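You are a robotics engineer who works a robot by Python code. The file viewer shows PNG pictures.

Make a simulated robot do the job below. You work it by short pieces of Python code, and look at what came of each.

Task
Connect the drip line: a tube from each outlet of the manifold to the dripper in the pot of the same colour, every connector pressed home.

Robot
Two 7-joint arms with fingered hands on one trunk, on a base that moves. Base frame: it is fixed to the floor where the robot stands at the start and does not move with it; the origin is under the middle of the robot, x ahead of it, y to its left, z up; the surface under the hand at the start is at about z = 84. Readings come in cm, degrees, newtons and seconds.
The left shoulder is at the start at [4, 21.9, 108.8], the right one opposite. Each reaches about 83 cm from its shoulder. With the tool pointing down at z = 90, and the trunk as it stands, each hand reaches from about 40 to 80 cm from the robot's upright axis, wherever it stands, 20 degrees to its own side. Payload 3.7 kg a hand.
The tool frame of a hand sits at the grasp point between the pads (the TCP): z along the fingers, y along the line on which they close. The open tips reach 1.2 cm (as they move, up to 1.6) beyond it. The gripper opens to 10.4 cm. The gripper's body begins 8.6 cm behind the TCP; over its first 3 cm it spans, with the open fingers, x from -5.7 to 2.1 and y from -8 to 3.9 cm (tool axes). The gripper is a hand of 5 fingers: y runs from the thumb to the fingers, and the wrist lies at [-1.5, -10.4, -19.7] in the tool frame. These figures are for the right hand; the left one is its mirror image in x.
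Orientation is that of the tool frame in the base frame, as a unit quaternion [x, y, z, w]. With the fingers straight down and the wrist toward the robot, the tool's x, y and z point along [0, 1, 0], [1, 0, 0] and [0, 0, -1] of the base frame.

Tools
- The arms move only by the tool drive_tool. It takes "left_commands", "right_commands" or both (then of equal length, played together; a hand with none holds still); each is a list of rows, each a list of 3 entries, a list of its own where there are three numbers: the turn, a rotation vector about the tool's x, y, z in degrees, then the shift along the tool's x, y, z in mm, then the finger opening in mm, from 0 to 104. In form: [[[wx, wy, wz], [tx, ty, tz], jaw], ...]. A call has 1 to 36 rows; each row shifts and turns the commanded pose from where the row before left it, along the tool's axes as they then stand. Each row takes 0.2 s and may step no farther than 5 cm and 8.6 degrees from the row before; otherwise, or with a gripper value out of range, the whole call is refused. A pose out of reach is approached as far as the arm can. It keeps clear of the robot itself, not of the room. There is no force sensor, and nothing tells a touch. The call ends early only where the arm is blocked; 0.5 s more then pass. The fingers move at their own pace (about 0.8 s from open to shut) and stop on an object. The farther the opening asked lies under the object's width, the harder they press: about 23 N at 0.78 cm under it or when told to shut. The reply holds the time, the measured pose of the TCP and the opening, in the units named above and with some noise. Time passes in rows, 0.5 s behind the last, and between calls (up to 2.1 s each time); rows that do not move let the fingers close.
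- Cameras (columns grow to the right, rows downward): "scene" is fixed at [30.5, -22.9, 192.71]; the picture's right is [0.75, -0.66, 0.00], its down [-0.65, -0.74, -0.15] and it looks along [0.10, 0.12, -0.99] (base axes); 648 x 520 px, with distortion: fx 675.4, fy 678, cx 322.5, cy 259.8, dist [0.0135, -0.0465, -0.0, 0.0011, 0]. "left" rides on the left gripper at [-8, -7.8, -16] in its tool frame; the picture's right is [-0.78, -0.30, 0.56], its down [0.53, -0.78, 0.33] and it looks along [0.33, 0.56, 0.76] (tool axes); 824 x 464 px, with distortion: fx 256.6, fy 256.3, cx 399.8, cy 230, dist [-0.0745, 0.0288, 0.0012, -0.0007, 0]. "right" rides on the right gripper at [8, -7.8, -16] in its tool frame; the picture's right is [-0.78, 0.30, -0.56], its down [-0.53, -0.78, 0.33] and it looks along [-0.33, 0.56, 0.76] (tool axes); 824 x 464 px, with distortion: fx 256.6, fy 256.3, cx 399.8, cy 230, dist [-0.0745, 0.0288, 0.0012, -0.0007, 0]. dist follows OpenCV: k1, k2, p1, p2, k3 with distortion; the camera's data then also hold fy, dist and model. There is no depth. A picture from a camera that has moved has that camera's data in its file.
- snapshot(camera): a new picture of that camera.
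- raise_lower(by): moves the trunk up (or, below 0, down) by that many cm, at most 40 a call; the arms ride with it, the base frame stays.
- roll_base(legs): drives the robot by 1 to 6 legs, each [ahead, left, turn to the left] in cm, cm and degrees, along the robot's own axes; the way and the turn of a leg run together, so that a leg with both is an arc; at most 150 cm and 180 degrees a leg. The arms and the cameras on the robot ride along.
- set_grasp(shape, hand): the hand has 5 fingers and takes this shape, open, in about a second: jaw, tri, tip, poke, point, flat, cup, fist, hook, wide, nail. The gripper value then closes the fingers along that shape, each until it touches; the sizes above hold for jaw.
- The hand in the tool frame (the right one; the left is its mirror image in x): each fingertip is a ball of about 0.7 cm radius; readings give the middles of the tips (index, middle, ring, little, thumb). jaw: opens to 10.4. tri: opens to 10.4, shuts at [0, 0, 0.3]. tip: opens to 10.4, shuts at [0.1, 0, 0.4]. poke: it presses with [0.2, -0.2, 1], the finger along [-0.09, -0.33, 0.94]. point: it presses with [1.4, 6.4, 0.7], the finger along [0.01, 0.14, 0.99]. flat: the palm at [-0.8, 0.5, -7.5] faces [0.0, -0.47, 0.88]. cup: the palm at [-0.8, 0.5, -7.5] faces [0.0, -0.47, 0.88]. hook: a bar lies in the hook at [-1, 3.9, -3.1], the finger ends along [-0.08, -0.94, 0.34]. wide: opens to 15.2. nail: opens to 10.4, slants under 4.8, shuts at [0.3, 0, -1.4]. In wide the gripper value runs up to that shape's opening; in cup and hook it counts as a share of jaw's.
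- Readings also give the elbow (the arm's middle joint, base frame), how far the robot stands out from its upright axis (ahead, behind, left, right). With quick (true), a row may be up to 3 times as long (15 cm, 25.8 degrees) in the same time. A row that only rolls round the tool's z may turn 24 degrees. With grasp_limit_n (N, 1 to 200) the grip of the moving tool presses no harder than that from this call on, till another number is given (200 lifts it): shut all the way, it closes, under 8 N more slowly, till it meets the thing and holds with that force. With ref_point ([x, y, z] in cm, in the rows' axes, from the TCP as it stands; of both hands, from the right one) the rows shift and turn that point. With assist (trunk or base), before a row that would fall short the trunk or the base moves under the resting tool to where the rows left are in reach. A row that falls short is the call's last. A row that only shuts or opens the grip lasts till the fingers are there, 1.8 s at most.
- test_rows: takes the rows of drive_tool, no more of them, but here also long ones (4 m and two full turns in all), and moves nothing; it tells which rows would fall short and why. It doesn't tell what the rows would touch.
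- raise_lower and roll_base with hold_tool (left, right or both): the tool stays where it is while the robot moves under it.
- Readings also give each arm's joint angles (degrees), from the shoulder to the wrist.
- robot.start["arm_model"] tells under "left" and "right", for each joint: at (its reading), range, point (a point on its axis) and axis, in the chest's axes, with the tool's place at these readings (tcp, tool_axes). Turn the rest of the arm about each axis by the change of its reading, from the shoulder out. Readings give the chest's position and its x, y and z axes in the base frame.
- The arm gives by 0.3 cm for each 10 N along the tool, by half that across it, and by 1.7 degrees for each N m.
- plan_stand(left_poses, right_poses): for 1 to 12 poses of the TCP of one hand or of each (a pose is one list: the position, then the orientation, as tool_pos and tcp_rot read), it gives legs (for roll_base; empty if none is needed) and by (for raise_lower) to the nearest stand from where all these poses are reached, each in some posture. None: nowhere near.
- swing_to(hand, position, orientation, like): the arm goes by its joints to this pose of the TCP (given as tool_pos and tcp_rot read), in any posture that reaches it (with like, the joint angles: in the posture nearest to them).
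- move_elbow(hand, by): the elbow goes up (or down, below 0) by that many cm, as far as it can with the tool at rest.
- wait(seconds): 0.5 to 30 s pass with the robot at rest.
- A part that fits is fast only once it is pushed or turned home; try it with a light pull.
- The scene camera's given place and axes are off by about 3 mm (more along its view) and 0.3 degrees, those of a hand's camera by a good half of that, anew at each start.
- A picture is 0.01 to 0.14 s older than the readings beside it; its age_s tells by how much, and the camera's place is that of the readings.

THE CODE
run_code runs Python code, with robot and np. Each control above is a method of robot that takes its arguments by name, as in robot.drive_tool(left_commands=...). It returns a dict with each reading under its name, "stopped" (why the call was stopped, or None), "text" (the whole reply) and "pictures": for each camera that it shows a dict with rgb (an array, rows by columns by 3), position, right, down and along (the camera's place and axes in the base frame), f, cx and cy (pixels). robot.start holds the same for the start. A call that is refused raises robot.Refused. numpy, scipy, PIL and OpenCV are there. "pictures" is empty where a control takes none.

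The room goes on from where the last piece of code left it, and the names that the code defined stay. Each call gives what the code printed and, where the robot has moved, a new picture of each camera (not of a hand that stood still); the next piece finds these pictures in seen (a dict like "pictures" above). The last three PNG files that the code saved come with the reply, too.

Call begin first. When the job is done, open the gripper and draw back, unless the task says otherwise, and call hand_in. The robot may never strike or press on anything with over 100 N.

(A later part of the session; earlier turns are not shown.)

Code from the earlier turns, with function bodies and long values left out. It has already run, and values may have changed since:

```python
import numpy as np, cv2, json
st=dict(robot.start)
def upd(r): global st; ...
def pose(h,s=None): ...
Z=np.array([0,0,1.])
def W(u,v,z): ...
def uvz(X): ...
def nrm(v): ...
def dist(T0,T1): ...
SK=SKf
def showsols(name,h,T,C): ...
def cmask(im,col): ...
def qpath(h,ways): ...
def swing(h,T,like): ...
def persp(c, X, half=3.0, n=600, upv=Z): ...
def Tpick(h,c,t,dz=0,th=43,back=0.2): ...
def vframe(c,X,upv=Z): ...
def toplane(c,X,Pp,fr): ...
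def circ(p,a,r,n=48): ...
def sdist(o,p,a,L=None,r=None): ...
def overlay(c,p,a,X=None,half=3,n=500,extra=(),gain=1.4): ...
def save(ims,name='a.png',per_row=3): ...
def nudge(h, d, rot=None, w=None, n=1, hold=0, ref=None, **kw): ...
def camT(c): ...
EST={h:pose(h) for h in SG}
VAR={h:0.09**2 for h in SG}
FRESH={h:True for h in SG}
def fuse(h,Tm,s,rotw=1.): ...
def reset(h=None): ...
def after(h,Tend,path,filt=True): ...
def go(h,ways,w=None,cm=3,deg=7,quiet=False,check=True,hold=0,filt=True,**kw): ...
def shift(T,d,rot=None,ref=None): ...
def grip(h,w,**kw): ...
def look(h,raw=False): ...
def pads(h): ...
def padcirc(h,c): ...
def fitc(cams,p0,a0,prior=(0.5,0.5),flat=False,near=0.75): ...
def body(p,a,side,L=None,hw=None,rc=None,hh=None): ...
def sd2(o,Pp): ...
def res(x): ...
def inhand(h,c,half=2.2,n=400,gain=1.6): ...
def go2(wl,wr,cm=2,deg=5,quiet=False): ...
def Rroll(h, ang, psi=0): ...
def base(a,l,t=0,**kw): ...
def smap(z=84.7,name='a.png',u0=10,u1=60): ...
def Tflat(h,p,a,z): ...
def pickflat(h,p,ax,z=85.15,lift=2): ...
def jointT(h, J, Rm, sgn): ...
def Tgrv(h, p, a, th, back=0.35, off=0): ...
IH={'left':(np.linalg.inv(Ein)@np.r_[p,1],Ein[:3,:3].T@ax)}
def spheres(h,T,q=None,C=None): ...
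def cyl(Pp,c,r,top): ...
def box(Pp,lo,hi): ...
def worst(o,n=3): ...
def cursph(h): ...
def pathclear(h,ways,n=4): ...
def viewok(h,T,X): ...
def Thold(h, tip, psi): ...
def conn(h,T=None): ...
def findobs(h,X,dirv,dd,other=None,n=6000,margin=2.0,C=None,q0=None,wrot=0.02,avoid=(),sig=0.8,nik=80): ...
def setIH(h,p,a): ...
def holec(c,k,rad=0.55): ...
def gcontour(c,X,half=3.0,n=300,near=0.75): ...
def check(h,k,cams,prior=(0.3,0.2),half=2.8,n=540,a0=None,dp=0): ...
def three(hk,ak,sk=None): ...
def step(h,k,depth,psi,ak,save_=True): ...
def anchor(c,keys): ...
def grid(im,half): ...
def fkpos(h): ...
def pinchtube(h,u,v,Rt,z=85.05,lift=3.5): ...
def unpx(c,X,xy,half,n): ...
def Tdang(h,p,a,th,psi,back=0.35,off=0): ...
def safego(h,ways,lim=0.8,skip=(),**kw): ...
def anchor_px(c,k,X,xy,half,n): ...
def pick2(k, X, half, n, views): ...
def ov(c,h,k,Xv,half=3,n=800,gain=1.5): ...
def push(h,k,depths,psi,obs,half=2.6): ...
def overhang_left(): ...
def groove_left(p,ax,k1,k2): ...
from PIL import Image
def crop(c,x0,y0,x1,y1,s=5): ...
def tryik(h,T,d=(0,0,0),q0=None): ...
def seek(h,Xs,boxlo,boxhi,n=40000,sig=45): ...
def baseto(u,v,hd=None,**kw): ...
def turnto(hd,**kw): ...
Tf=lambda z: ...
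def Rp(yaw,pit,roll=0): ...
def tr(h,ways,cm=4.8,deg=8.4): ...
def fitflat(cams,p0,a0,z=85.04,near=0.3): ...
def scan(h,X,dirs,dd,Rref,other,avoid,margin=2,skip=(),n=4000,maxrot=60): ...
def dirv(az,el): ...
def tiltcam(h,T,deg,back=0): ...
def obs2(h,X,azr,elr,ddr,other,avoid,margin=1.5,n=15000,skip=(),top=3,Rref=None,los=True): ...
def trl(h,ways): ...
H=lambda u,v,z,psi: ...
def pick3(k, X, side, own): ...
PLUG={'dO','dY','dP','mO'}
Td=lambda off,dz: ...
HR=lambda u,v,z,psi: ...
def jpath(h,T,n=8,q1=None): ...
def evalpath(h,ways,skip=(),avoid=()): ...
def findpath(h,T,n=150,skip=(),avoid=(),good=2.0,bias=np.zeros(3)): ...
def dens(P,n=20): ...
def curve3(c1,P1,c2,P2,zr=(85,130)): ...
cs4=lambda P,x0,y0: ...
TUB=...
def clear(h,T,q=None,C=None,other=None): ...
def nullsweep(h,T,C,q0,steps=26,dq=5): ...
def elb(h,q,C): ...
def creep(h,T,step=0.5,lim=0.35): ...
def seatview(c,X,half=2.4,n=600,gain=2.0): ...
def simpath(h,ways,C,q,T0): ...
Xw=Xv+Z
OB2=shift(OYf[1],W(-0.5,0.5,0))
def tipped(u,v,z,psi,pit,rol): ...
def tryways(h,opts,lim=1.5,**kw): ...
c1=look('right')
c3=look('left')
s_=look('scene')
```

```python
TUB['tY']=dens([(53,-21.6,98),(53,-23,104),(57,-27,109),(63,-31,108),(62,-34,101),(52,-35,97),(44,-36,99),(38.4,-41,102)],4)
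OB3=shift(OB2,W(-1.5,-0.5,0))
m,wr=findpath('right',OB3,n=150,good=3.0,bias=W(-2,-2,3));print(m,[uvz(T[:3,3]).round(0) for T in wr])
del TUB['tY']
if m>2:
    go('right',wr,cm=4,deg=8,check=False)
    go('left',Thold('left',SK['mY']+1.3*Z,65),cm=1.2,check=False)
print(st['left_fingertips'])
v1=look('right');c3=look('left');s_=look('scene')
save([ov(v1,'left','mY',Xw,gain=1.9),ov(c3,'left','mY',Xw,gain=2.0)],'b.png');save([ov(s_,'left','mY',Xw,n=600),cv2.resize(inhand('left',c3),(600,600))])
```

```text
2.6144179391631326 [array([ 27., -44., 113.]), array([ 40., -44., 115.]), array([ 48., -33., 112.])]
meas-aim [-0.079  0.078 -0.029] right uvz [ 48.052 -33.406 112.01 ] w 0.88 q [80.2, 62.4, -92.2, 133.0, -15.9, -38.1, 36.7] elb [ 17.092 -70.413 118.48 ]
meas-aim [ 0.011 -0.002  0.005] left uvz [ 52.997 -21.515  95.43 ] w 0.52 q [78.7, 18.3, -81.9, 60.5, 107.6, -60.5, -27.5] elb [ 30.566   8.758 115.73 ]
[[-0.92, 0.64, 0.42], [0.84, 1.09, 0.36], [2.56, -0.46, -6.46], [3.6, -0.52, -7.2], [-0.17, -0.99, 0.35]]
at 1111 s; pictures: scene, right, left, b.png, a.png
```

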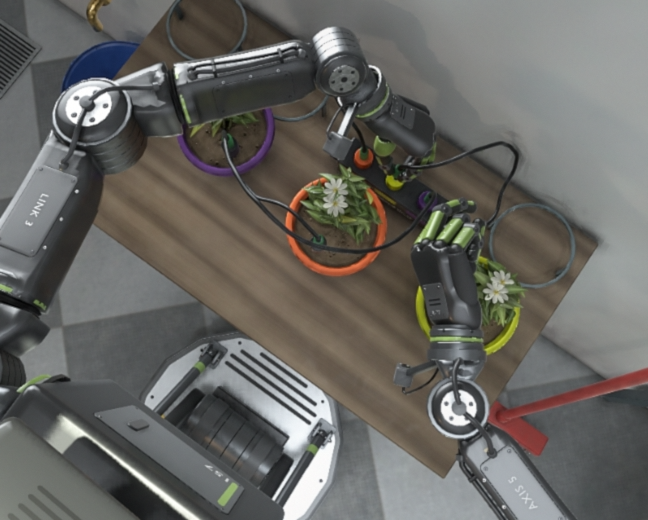

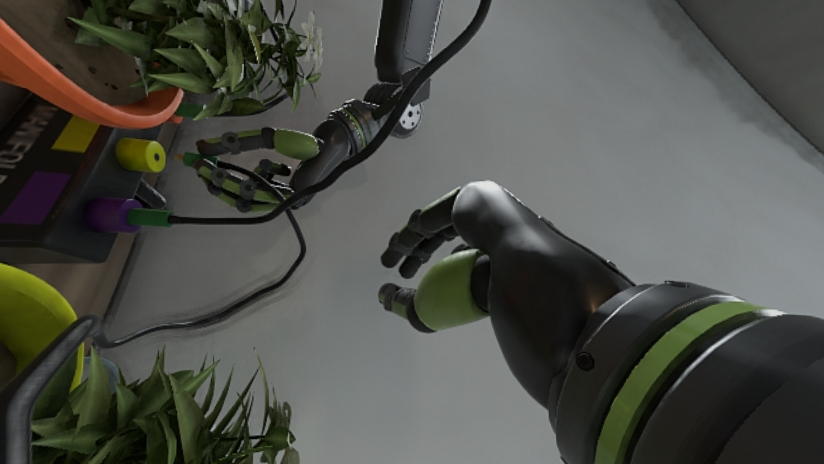

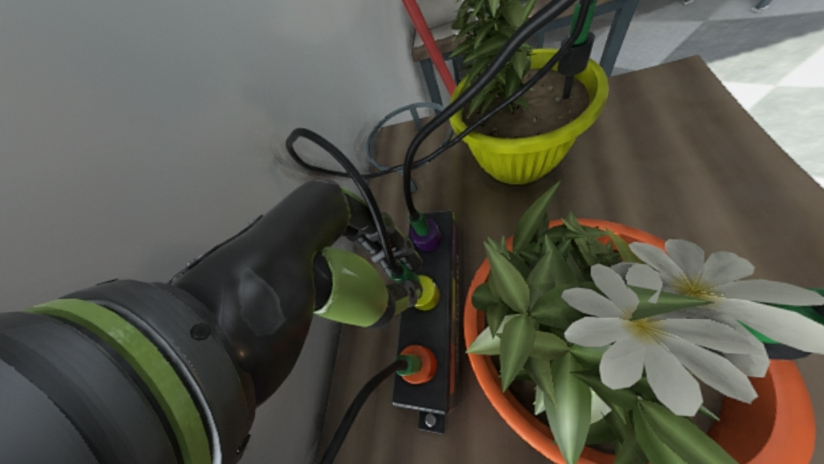

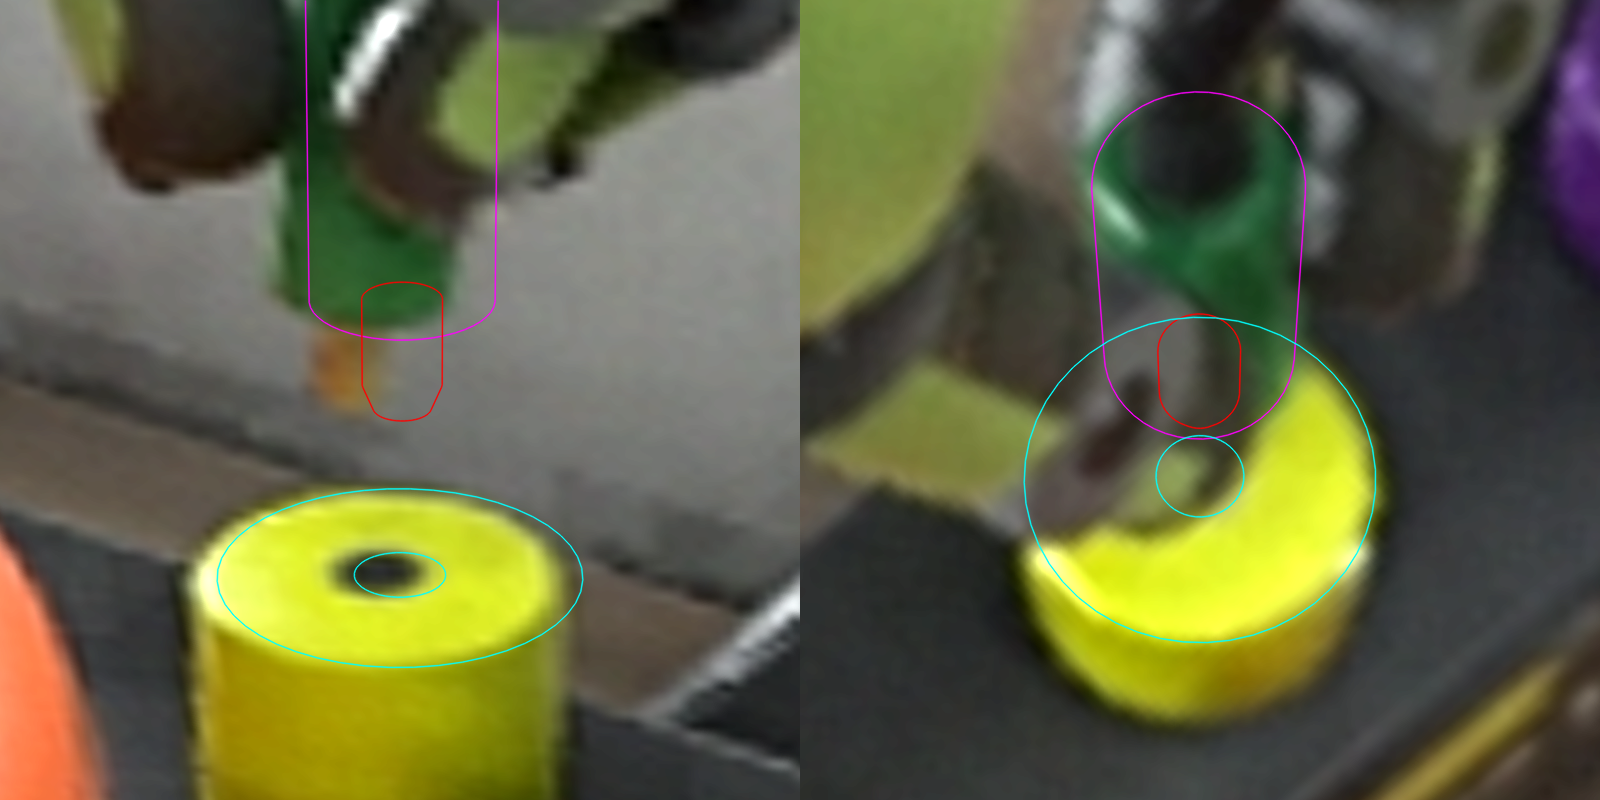

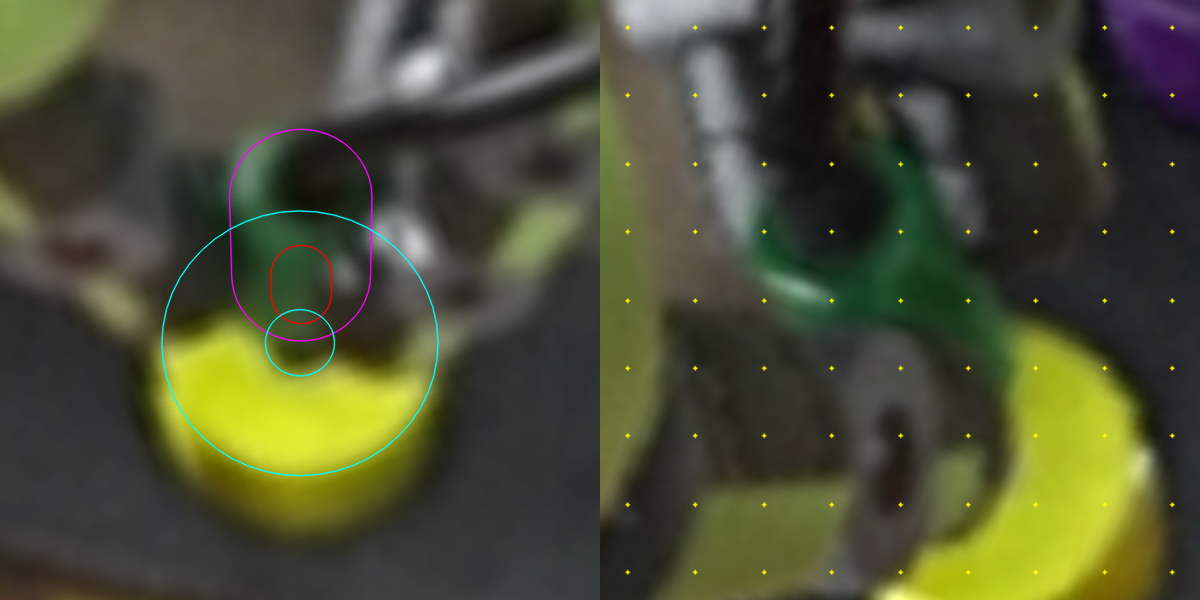

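```python
p_,a_=pick3('mY',Xw,(v1,3,800,(378,571),(346,400),(396,0)),(c3,3,800,(404,477),(406,370),(395,160)))
setIH('left',p_,a_)
T=Thold('left',SK['mY']+0.6*Z,65);pc=pathclear('left',T,5);print(pc, uvz(T[:3,:3]@[1.5,-10.4,-19.7]+T[:3,3]))
go('left',T,cm=0.8,deg=4)
print(st['left_fingertips'])
v1=look('right');c3=look('left')
save([ov(v1,'left','mY',Xw,gain=1.9),ov(c3,'left','mY',Xw,gain=2.2)],'b.png')
```

```text
tip-socket [-0.222  0.134  1.524] axis [-0.122  0.062 -0.991]
IH (array([0.198, 0.151, 0.449]), array([ 0.158, -0.109,  0.981])) theta 9.16710053500028
(True, [('tP', 0.7), ('plO', 1.0), ('plugmO', 2.0), ('mY', 2.1), ('plugmP', 2.4)], array([ 76.,  23., -82.,  69., 104., -51., -27.])) [ 51.823  -8.268 112.49 ]
meas-aim [-0.179  0.059 -0.066] left uvz [ 52.71  -21.425  94.46 ] w 0.52 q [75.6, 23.5, -81.4, 70.0, 103.3, -51.2, -27.0] elb [ 29.464  11.432 114.04 ]
[[-0.92, 0.64, 0.42], [0.84, 1.09, 0.36], [2.56, -0.46, -6.46], [3.6, -0.52, -7.2], [-0.17, -0.99, 0.35]]
at 1111 s; pictures: scene, left, b.png
```

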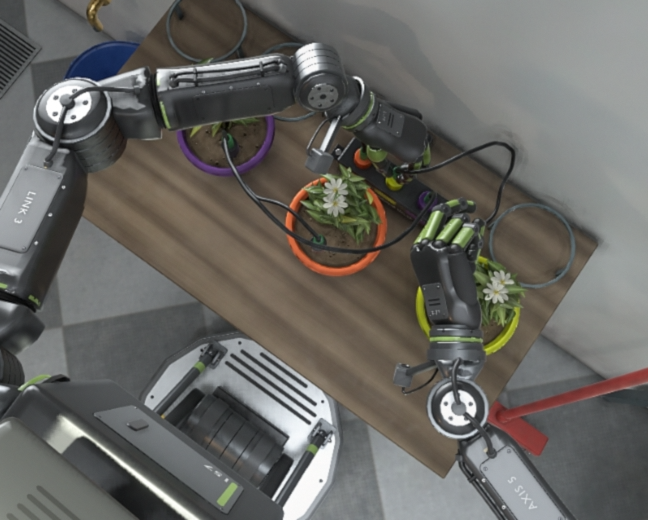

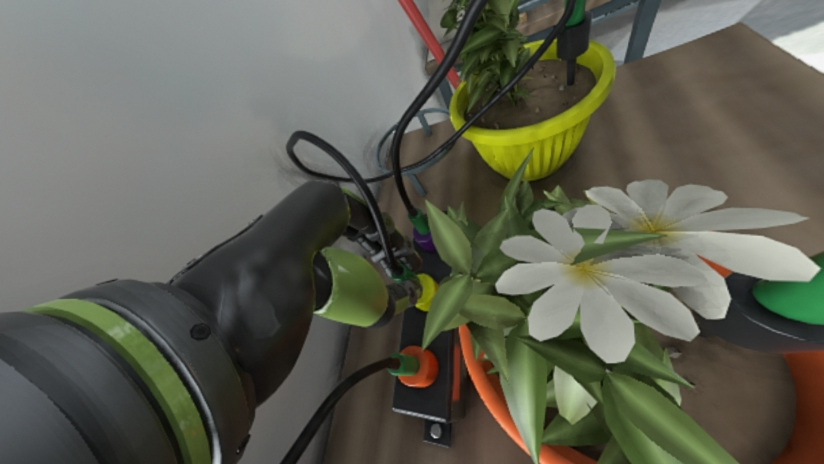

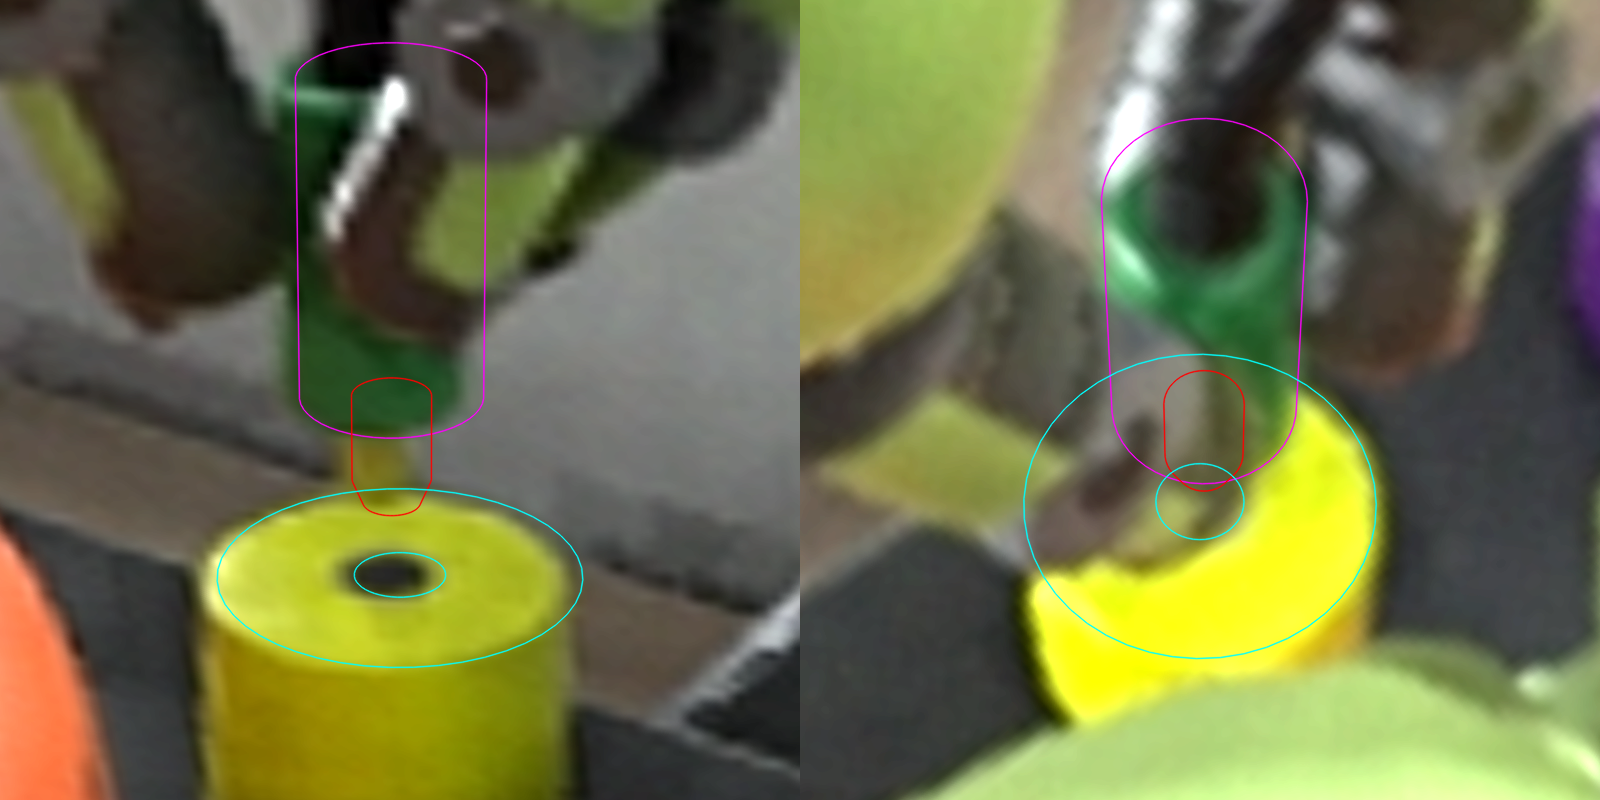

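```python
p_,a_=pick3('mY',Xw,(v1,3,800,(386,574),(374,500),(371,90)),(c3,3,800,(407,505),(401,410),(405,205)))
setIH('left',p_,a_)
E=EST['left'].copy();r=upd(robot.move_elbow(hand='left',by=8));print(st['left_joint angles'],uvz(st['left_elbow']),dist(pose('left'),E));FRESH['left']=True;VAR['left']+=0.1**2
c3=look('left')
go('left',Thold('left',SK['mY']+0.35*Z,66),cm=0.5,deg=3,check=False)
print(st['left_fingertips'])
v1=look('right');c3=look('left')
save([ov(v1,'left','mY',Xw,gain=1.9),ov(c3,'left','mY',Xw,gain=2.2)],'b.png')
```

```text
tip-socket [-0.027  0.091  0.628] axis [ 0.012  0.004 -1.   ]
IH (array([0.237, 0.115, 0.373]), array([ 0.17 , -0.108,  0.979])) theta 9.874699240837414
[92.1, 21.4, -112.4, 69.4, 136.1, -36.0, -40.0] [ 30.54   10.606 122.13 ] (np.float64(0.10625827972907241), np.float64(0.14362756444071306))
meas-aim [-0.06   0.172  0.167] left uvz [ 52.807 -21.366  94.38 ] w 0.47 q [90.9, 21.1, -111.2, 67.7, 136.6, -37.9, -41.8] elb [ 30.823  10.373 121.79 ]
[[-0.91, 0.84, 0.36], [0.84, 1.09, 0.36], [2.56, -0.46, -6.46], [3.6, -0.52, -7.2], [-0.17, -0.99, 0.35]]
at 1114 s; pictures: scene, b.png
```

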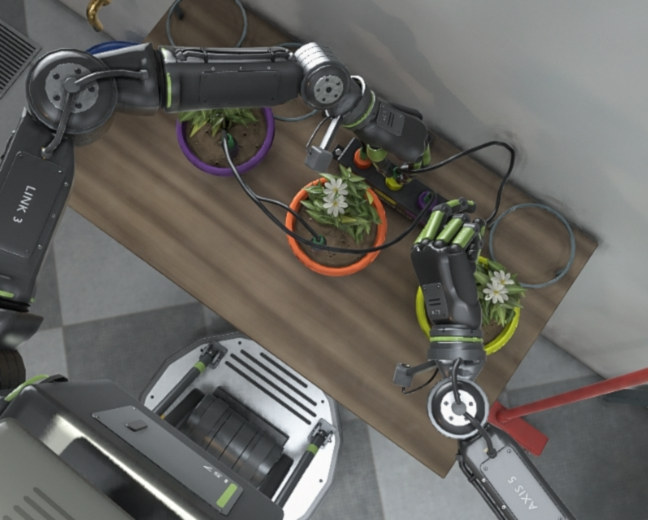

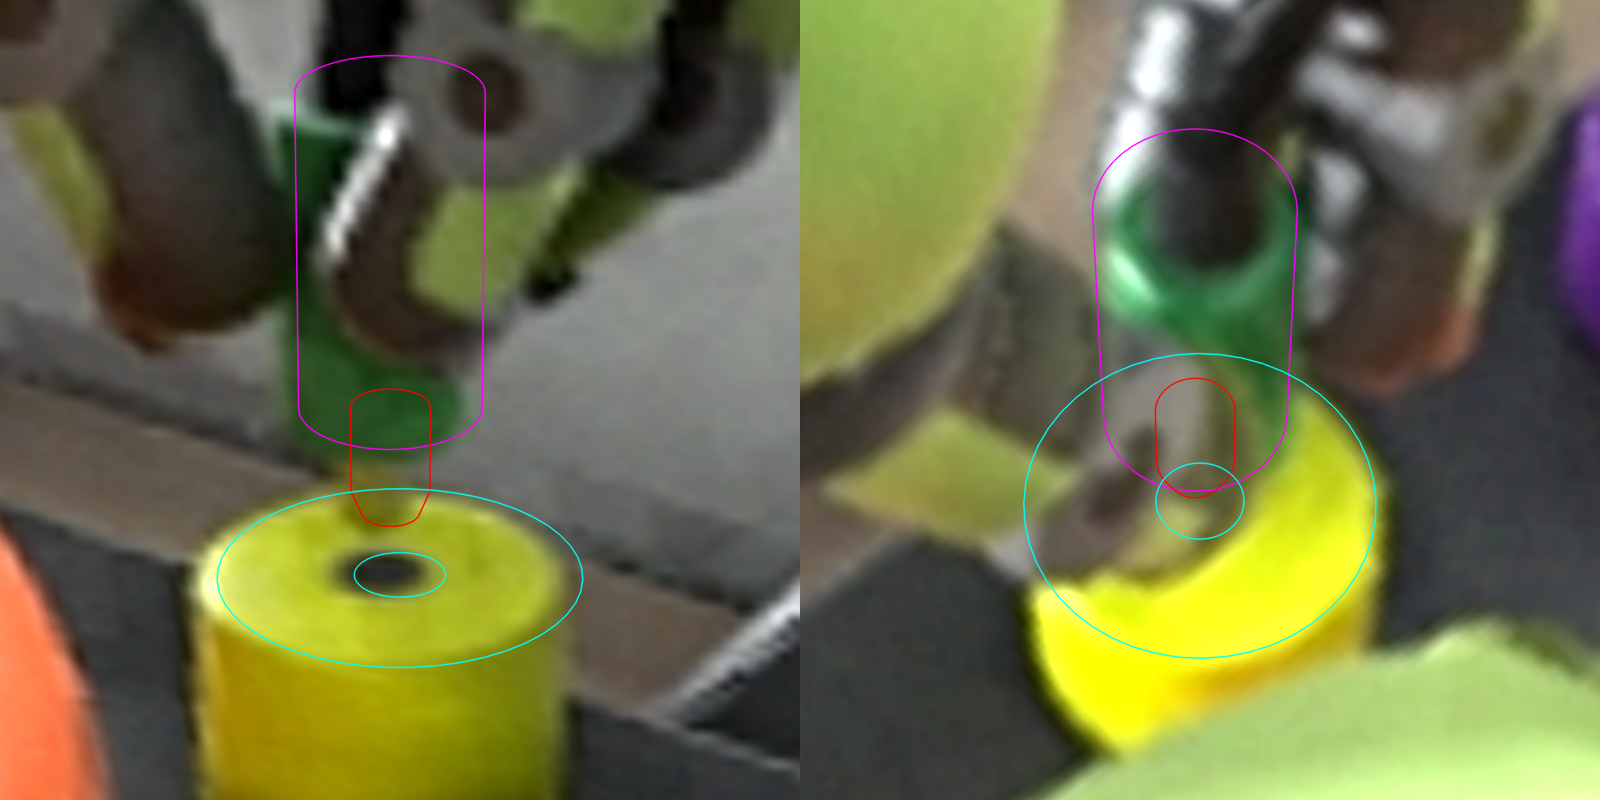

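```python
p_,a_=pick3('mY',Xw,(v1,3,800,(379,572),(372,524),(371,120)),(c3,3,800,(409,508),(402,420),(404,220)))
setIH('left',p_,a_)
go('left',Thold('left',SK['mY']+0.25*Z,66),cm=0.5,quiet=True,check=False,filt=False)
push('left','mY',[0.0,0.35,0.7],66,v1)
```

```text
tip-socket [0.01  0.07  0.393] axis [ 0.003  0.003 -1.   ]
IH (array([0.27 , 0.127, 0.41 ]), array([ 0.174, -0.109,  0.979])) theta 10.094862085136906
aim 0.00 give [-0.01  0.05  0.08] cam give 0.03 hand depth -0.05 fk [ 52.77 -21.43  94.06] [-0.85, 0.7, 0.34] [0.86, 0.91, 0.48] [-0.17, -0.99, 0.35]
aim 0.35 give [-0.02  0.06  0.11] cam give -0.00 hand depth 0.30 fk [ 52.79 -21.41  93.85] [-0.85, 0.7, 0.34] [0.86, 0.91, 0.48] [-0.17, -0.99, 0.35]
aim 0.70 give [-0.03 -0.02  0.18] cam give 0.19 hand depth 0.52 fk [ 52.72 -21.36  93.58] [-0.85, 0.7, 0.34] [0.86, 0.91, 0.48] [-0.17, -0.99, 0.35]
at 1117 s; pictures: scene, left, a.png
```

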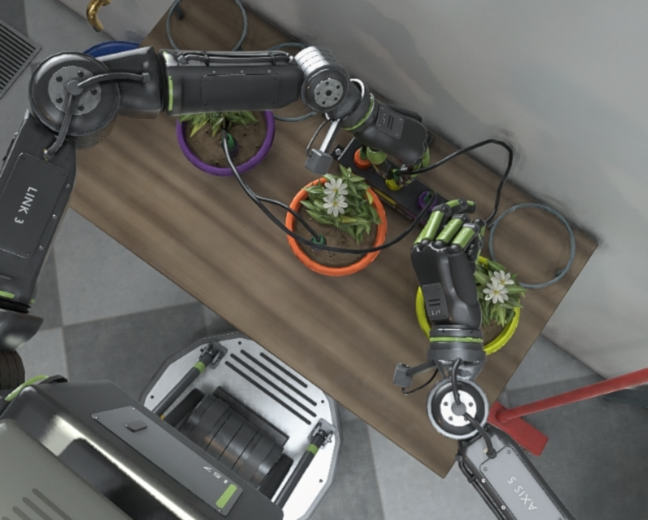

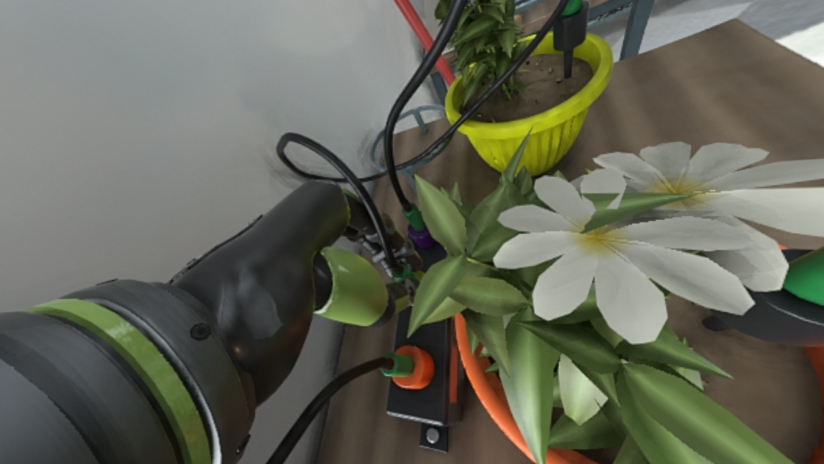

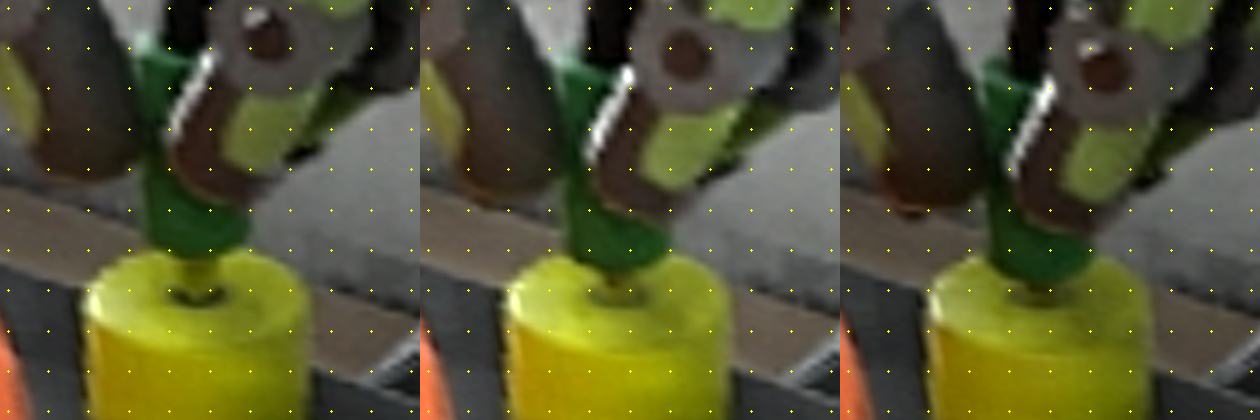

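```python
push('left','mY',[0.9,1.1],66,v1)
import shutil;shutil.copy('a.png','b.png')
grip('left',0,grasp_limit_n=17)
push('left','mY',[1.3,1.6,1.9],66,v1)
```

```text
aim 0.90 give [ 0.01 -0.11  0.45] cam give 0.38 hand depth 0.49 fk [ 52.81 -21.65  93.57] [-0.85, 0.7, 0.34] [0.86, 0.91, 0.48] [-0.17, -0.99, 0.35]
aim 1.10 give [-0.18 -0.02  0.5 ] cam give 0.49 hand depth 0.61 fk [ 52.79 -21.6   93.46] [-0.85, 0.7, 0.34] [0.86, 0.91, 0.48] [-0.17, -0.99, 0.35]
left width 0.36 tips [-0.81, 0.68, 0.37] [-0.06, -0.93, 0.34]
aim 1.30 give [-0.02 -0.03  0.62] cam give 0.56 hand depth 0.71 fk [ 52.83 -21.56  93.32] [-0.81, 0.68, 0.37] [1.02, 0.95, 0.42] [-0.2, -0.87, 0.26]
aim 1.60 give [ 0.03 -0.03  0.65] cam give 0.66 hand depth 0.95 fk [ 52.89 -21.6   93.15] [-0.81, 0.68, 0.37] [1.02, 0.95, 0.42] [-0.34, -0.86, 0.24]
aim 1.90 give [-0.05 -0.14  0.86] cam give 0.76 hand depth 1.09 fk [ 52.82 -21.56  92.88] [-0.81, 0.68, 0.37] [1.02, 0.95, 0.42] [-0.34, -0.86, 0.24]
at 1121 s; pictures: scene, left, b.png, a.png
```

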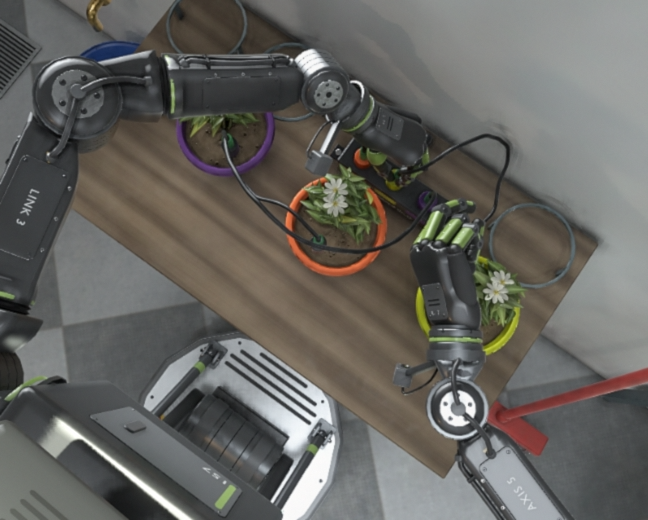

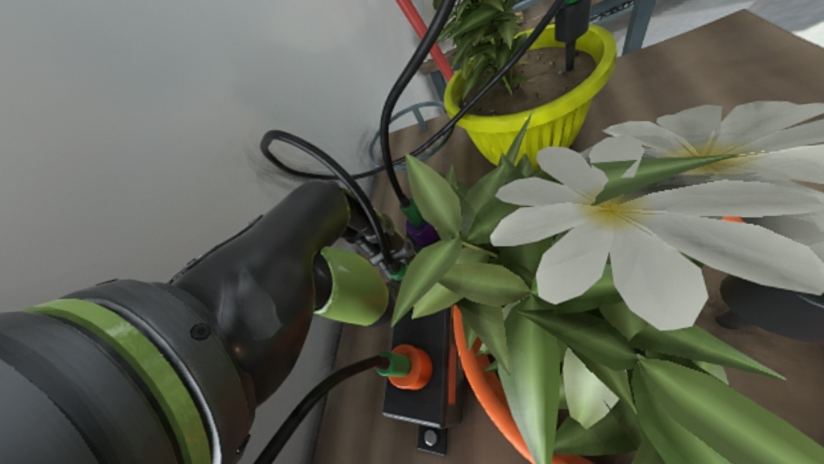

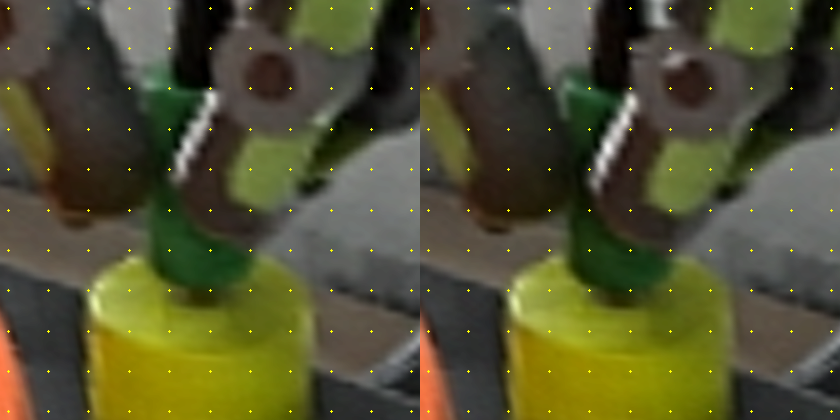

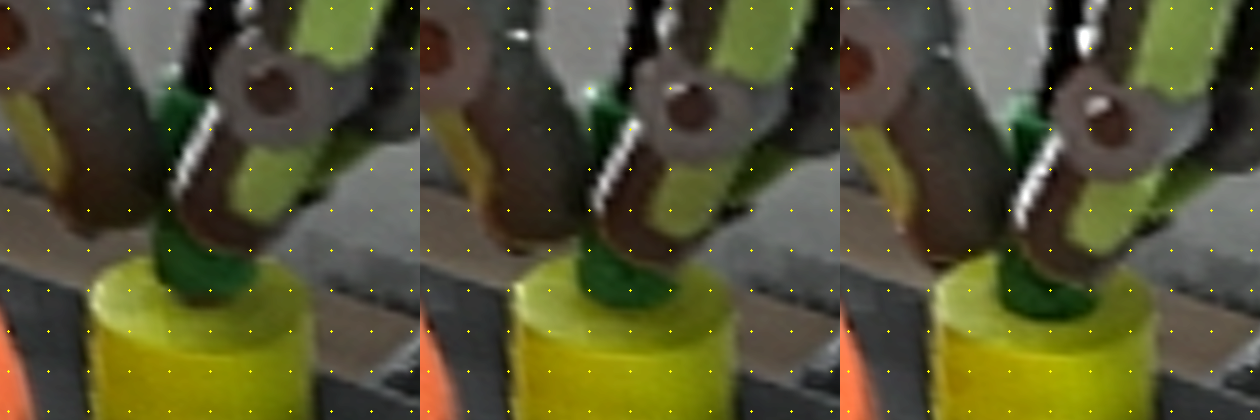

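```python
push('left','mY',[2.1,2.25,1.3],66,v1)
```

```text
aim 2.10 give [-0.05 -0.14  1.03] cam give 0.92 hand depth 1.13 fk [ 52.84 -21.48  92.86] [-0.81, 0.68, 0.37] [1.02, 0.95, 0.42] [-0.34, -0.86, 0.24]
aim 2.25 give [-0.02 -0.04  1.09] cam give 0.94 hand depth 1.24 fk [ 52.86 -21.42  92.77] [-0.81, 0.68, 0.37] [1.02, 0.95, 0.42] [-0.34, -0.86, 0.24]
aim 1.30 give [0.14 0.13 0.3 ] cam give 0.13 hand depth 1.09 fk [ 52.88 -21.44  92.88] [-0.81, 0.68, 0.37] [1.02, 0.95, 0.42] [-0.32, -0.67, 0.22]
at 1123 s; pictures: scene, a.png
```

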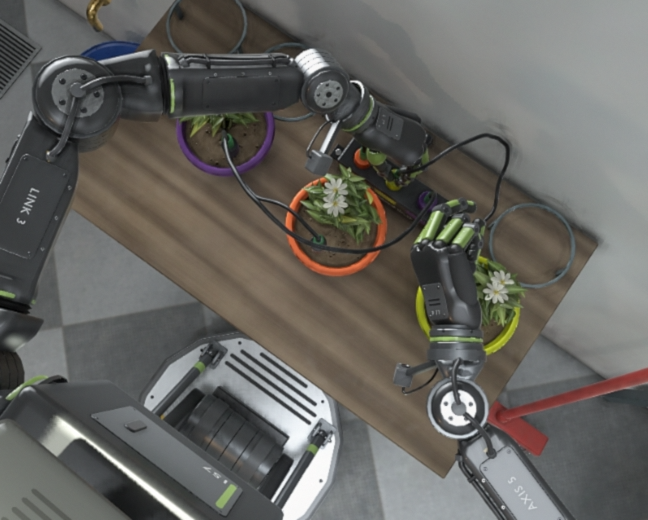

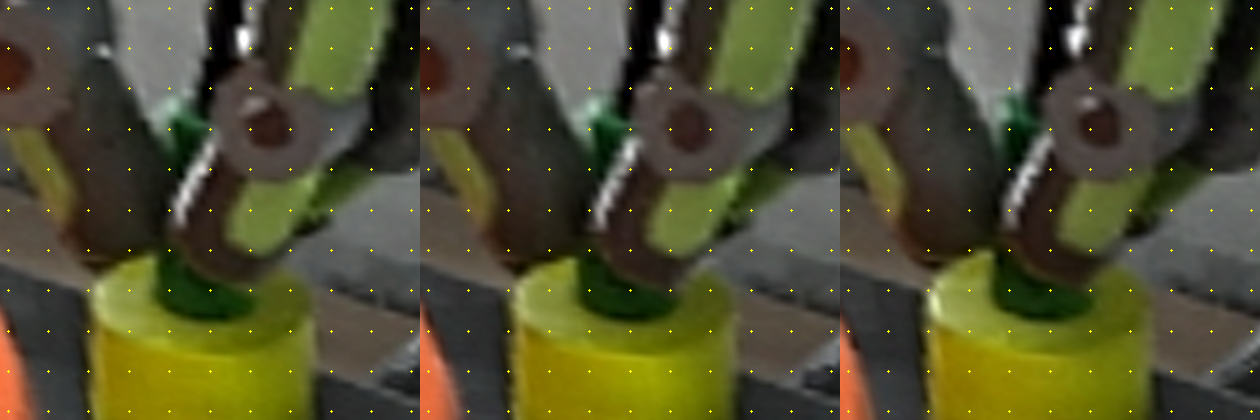

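```python
go('left',Thold('left',SK['mY']-1.1*Z,66),cm=0.5,filt=False,check=False,quiet=True)
grip('left',24,grasp_limit_n=200)
IH['left']=(np.array([0.16,0.2,0.6]),nrm(np.array([0.2,-0.04,0.98])))
go('left',Thold('left',SK['mY']-0.9*Z,70),cm=0.5,deg=3,check=False)
w1=look('right');c3=look('left');s_=look('scene')
p_,a_=conn('left');p6,a6,q=fitc([c3],p_,a_,prior=(0.15,0.02),near=1.0);print('own',uvz(p6-p_),q)
save([ov(c,'left','mY',Xw,n=600,gain=1.9) for c in (w1,c3,s_)],'b.png')
save([grid(overlay(w1,None,None,X=SK[k]+1.2*Z,half=2.6,n=600,gain=2.0),2.6) for k in ('mY','mP')])
```

```text
left width 2.65 tips [-0.79, 2.31, 0.3] [-0.01, -1.99, 0.36]
meas-aim [-0.003  0.01  -0.072] left uvz [ 52.972 -21.406  93.11 ] w 2.42 q [88.4, 16.9, -108.7, 59.1, 136.2, -47.3, -45.6] elb [ 31.617   7.701 120.18 ]
own [-0.087 -0.097  0.002] [0.03]
at 1125 s; pictures: scene, left, b.png, a.png
```

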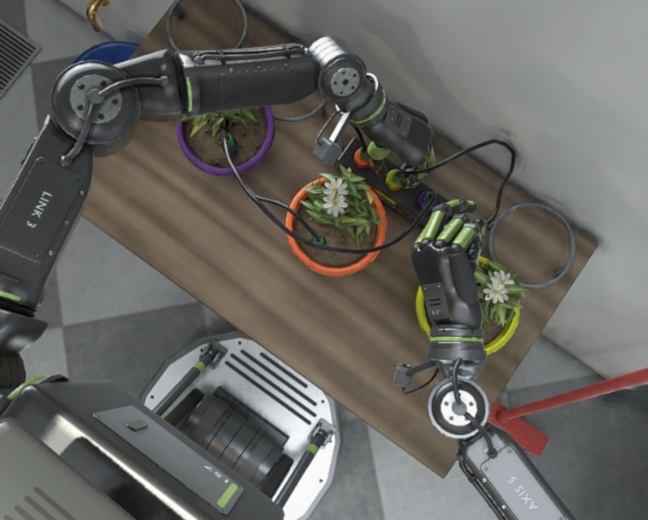

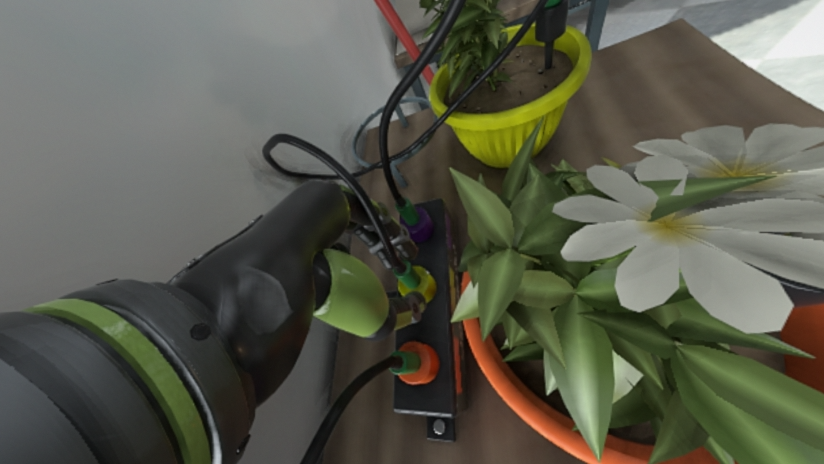

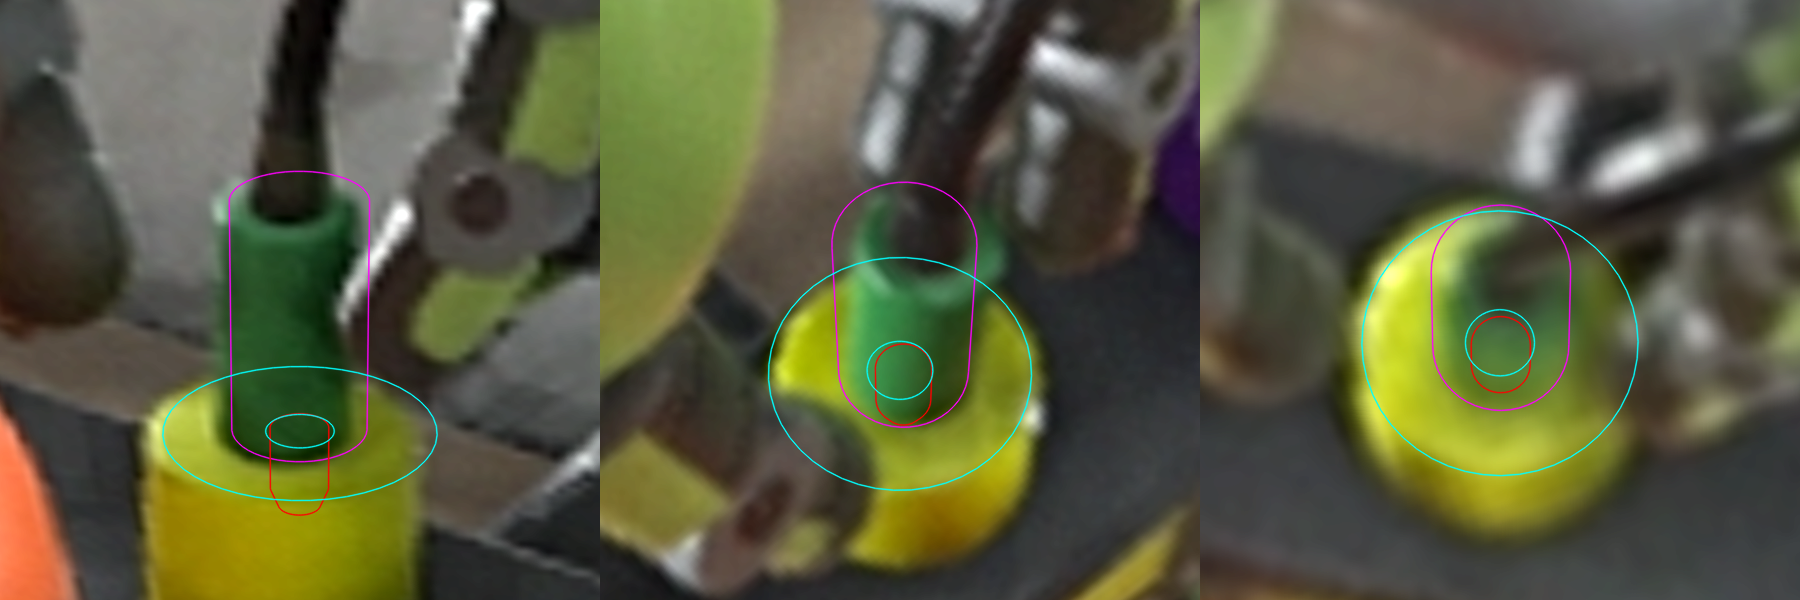

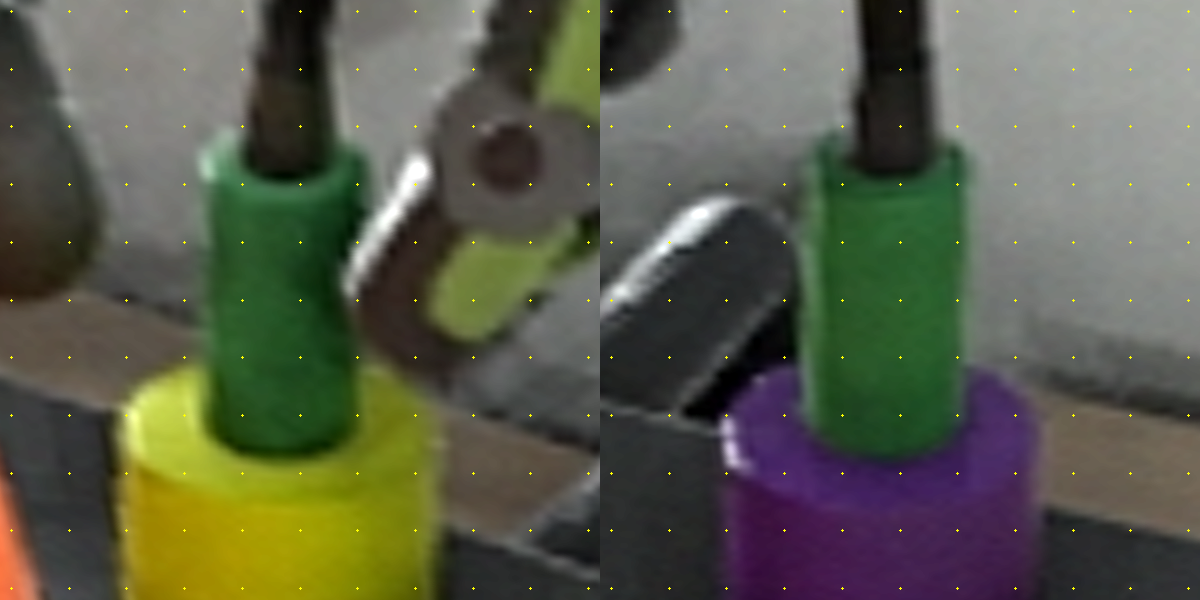

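```python
SKY=SK['mY'].copy();SK['mY']=SKY+W(-0.06,-0.1,0)-W(0,0,0)
go('left',Thold('left',SK['mY']-0.9*Z,70),cm=0.5,check=False,quiet=True,filt=False)
grip('left',17,grasp_limit_n=10);grip('left',0,grasp_limit_n=10);print(st['left_fingertips'])
grip('left',0,grasp_limit_n=16)
push('left','mY',[1.3,1.65,0.9,0.6,1.6,0.95],70,w1)
grip('left',24,grasp_limit_n=200);SK['mY']=SKY;PLUG.add('mY')
w2=look('right');c3=look('left')
save([grid(overlay(w2,None,None,X=SK[k]+1.2*Z,half=2.6,n=500,gain=2.0),2.6) for k in ('mY','mP')]+[overlay(c3,None,None,X=SK['mY']+1.2*Z,half=2.6,n=500,gain=2.0)],'b.png')
```

```text
left width 1.82 tips [-0.86, 1.49, 0.5] [-0.01, -1.63, 0.33]
left width 0.71 tips [-0.9, 1.16, 0.39] [0.05, -1.03, 0.3]
[[-0.9, 1.16, 0.39], [0.91, 0.99, 0.38], [2.52, -0.55, -6.49], [3.69, -0.6, -7.06], [0.05, -1.03, 0.3]]
left width 0.53 tips [-0.88, 0.99, 0.4] [-0.02, -1.06, 0.19]
aim 1.30 give [0.05 0.01 0.34] cam give 0.34 hand depth 0.96 fk [ 52.86 -21.48  93.41] [-0.88, 0.99, 0.4] [0.83, 1.13, 0.55] [-0.02, -1.06, 0.19]
aim 1.65 give [ 0.06 -0.    0.71] cam give 0.63 hand depth 0.98 fk [ 52.9  -21.51  93.27] [-0.88, 0.99, 0.4] [0.8, 0.96, 0.33] [-0.02, -1.06, 0.19]
aim 0.90 give [0.04 0.04 0.01] cam give 0.06 hand depth 0.87 fk [ 52.93 -21.37  93.32] [-0.88, 0.99, 0.4] [0.81, 1.15, 0.47] [-0.01, -0.94, 0.14]
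aim 0.60 give [ 0.13  0.04 -0.16] cam give -0.23 hand depth 0.80 fk [ 52.92 -21.48  93.46] [-0.88, 0.99, 0.4] [0.81, 1.15, 0.47] [-0.01, -0.94, 0.14]
aim 1.60 give [ 0.06 -0.1   0.72] cam give 0.60 hand depth 0.94 fk [ 52.92 -21.51  93.32] [-0.88, 0.99, 0.4] [0.81, 1.15, 0.47] [0.02, -1.07, 0.2]
aim 0.95 give [ 0.05 -0.07  0.11] cam give 0.07 hand depth 0.86 fk [ 52.86 -21.52  93.44] [-0.88, 0.99, 0.4] [0.81, 1.15, 0.47] [0.0, -0.97, 0.21]
left width 2.53 tips [-0.85, 2.08, 0.43] [-0.02, -2.1, 0.32]
at 1137 s; pictures: scene, a.png, b.png
```

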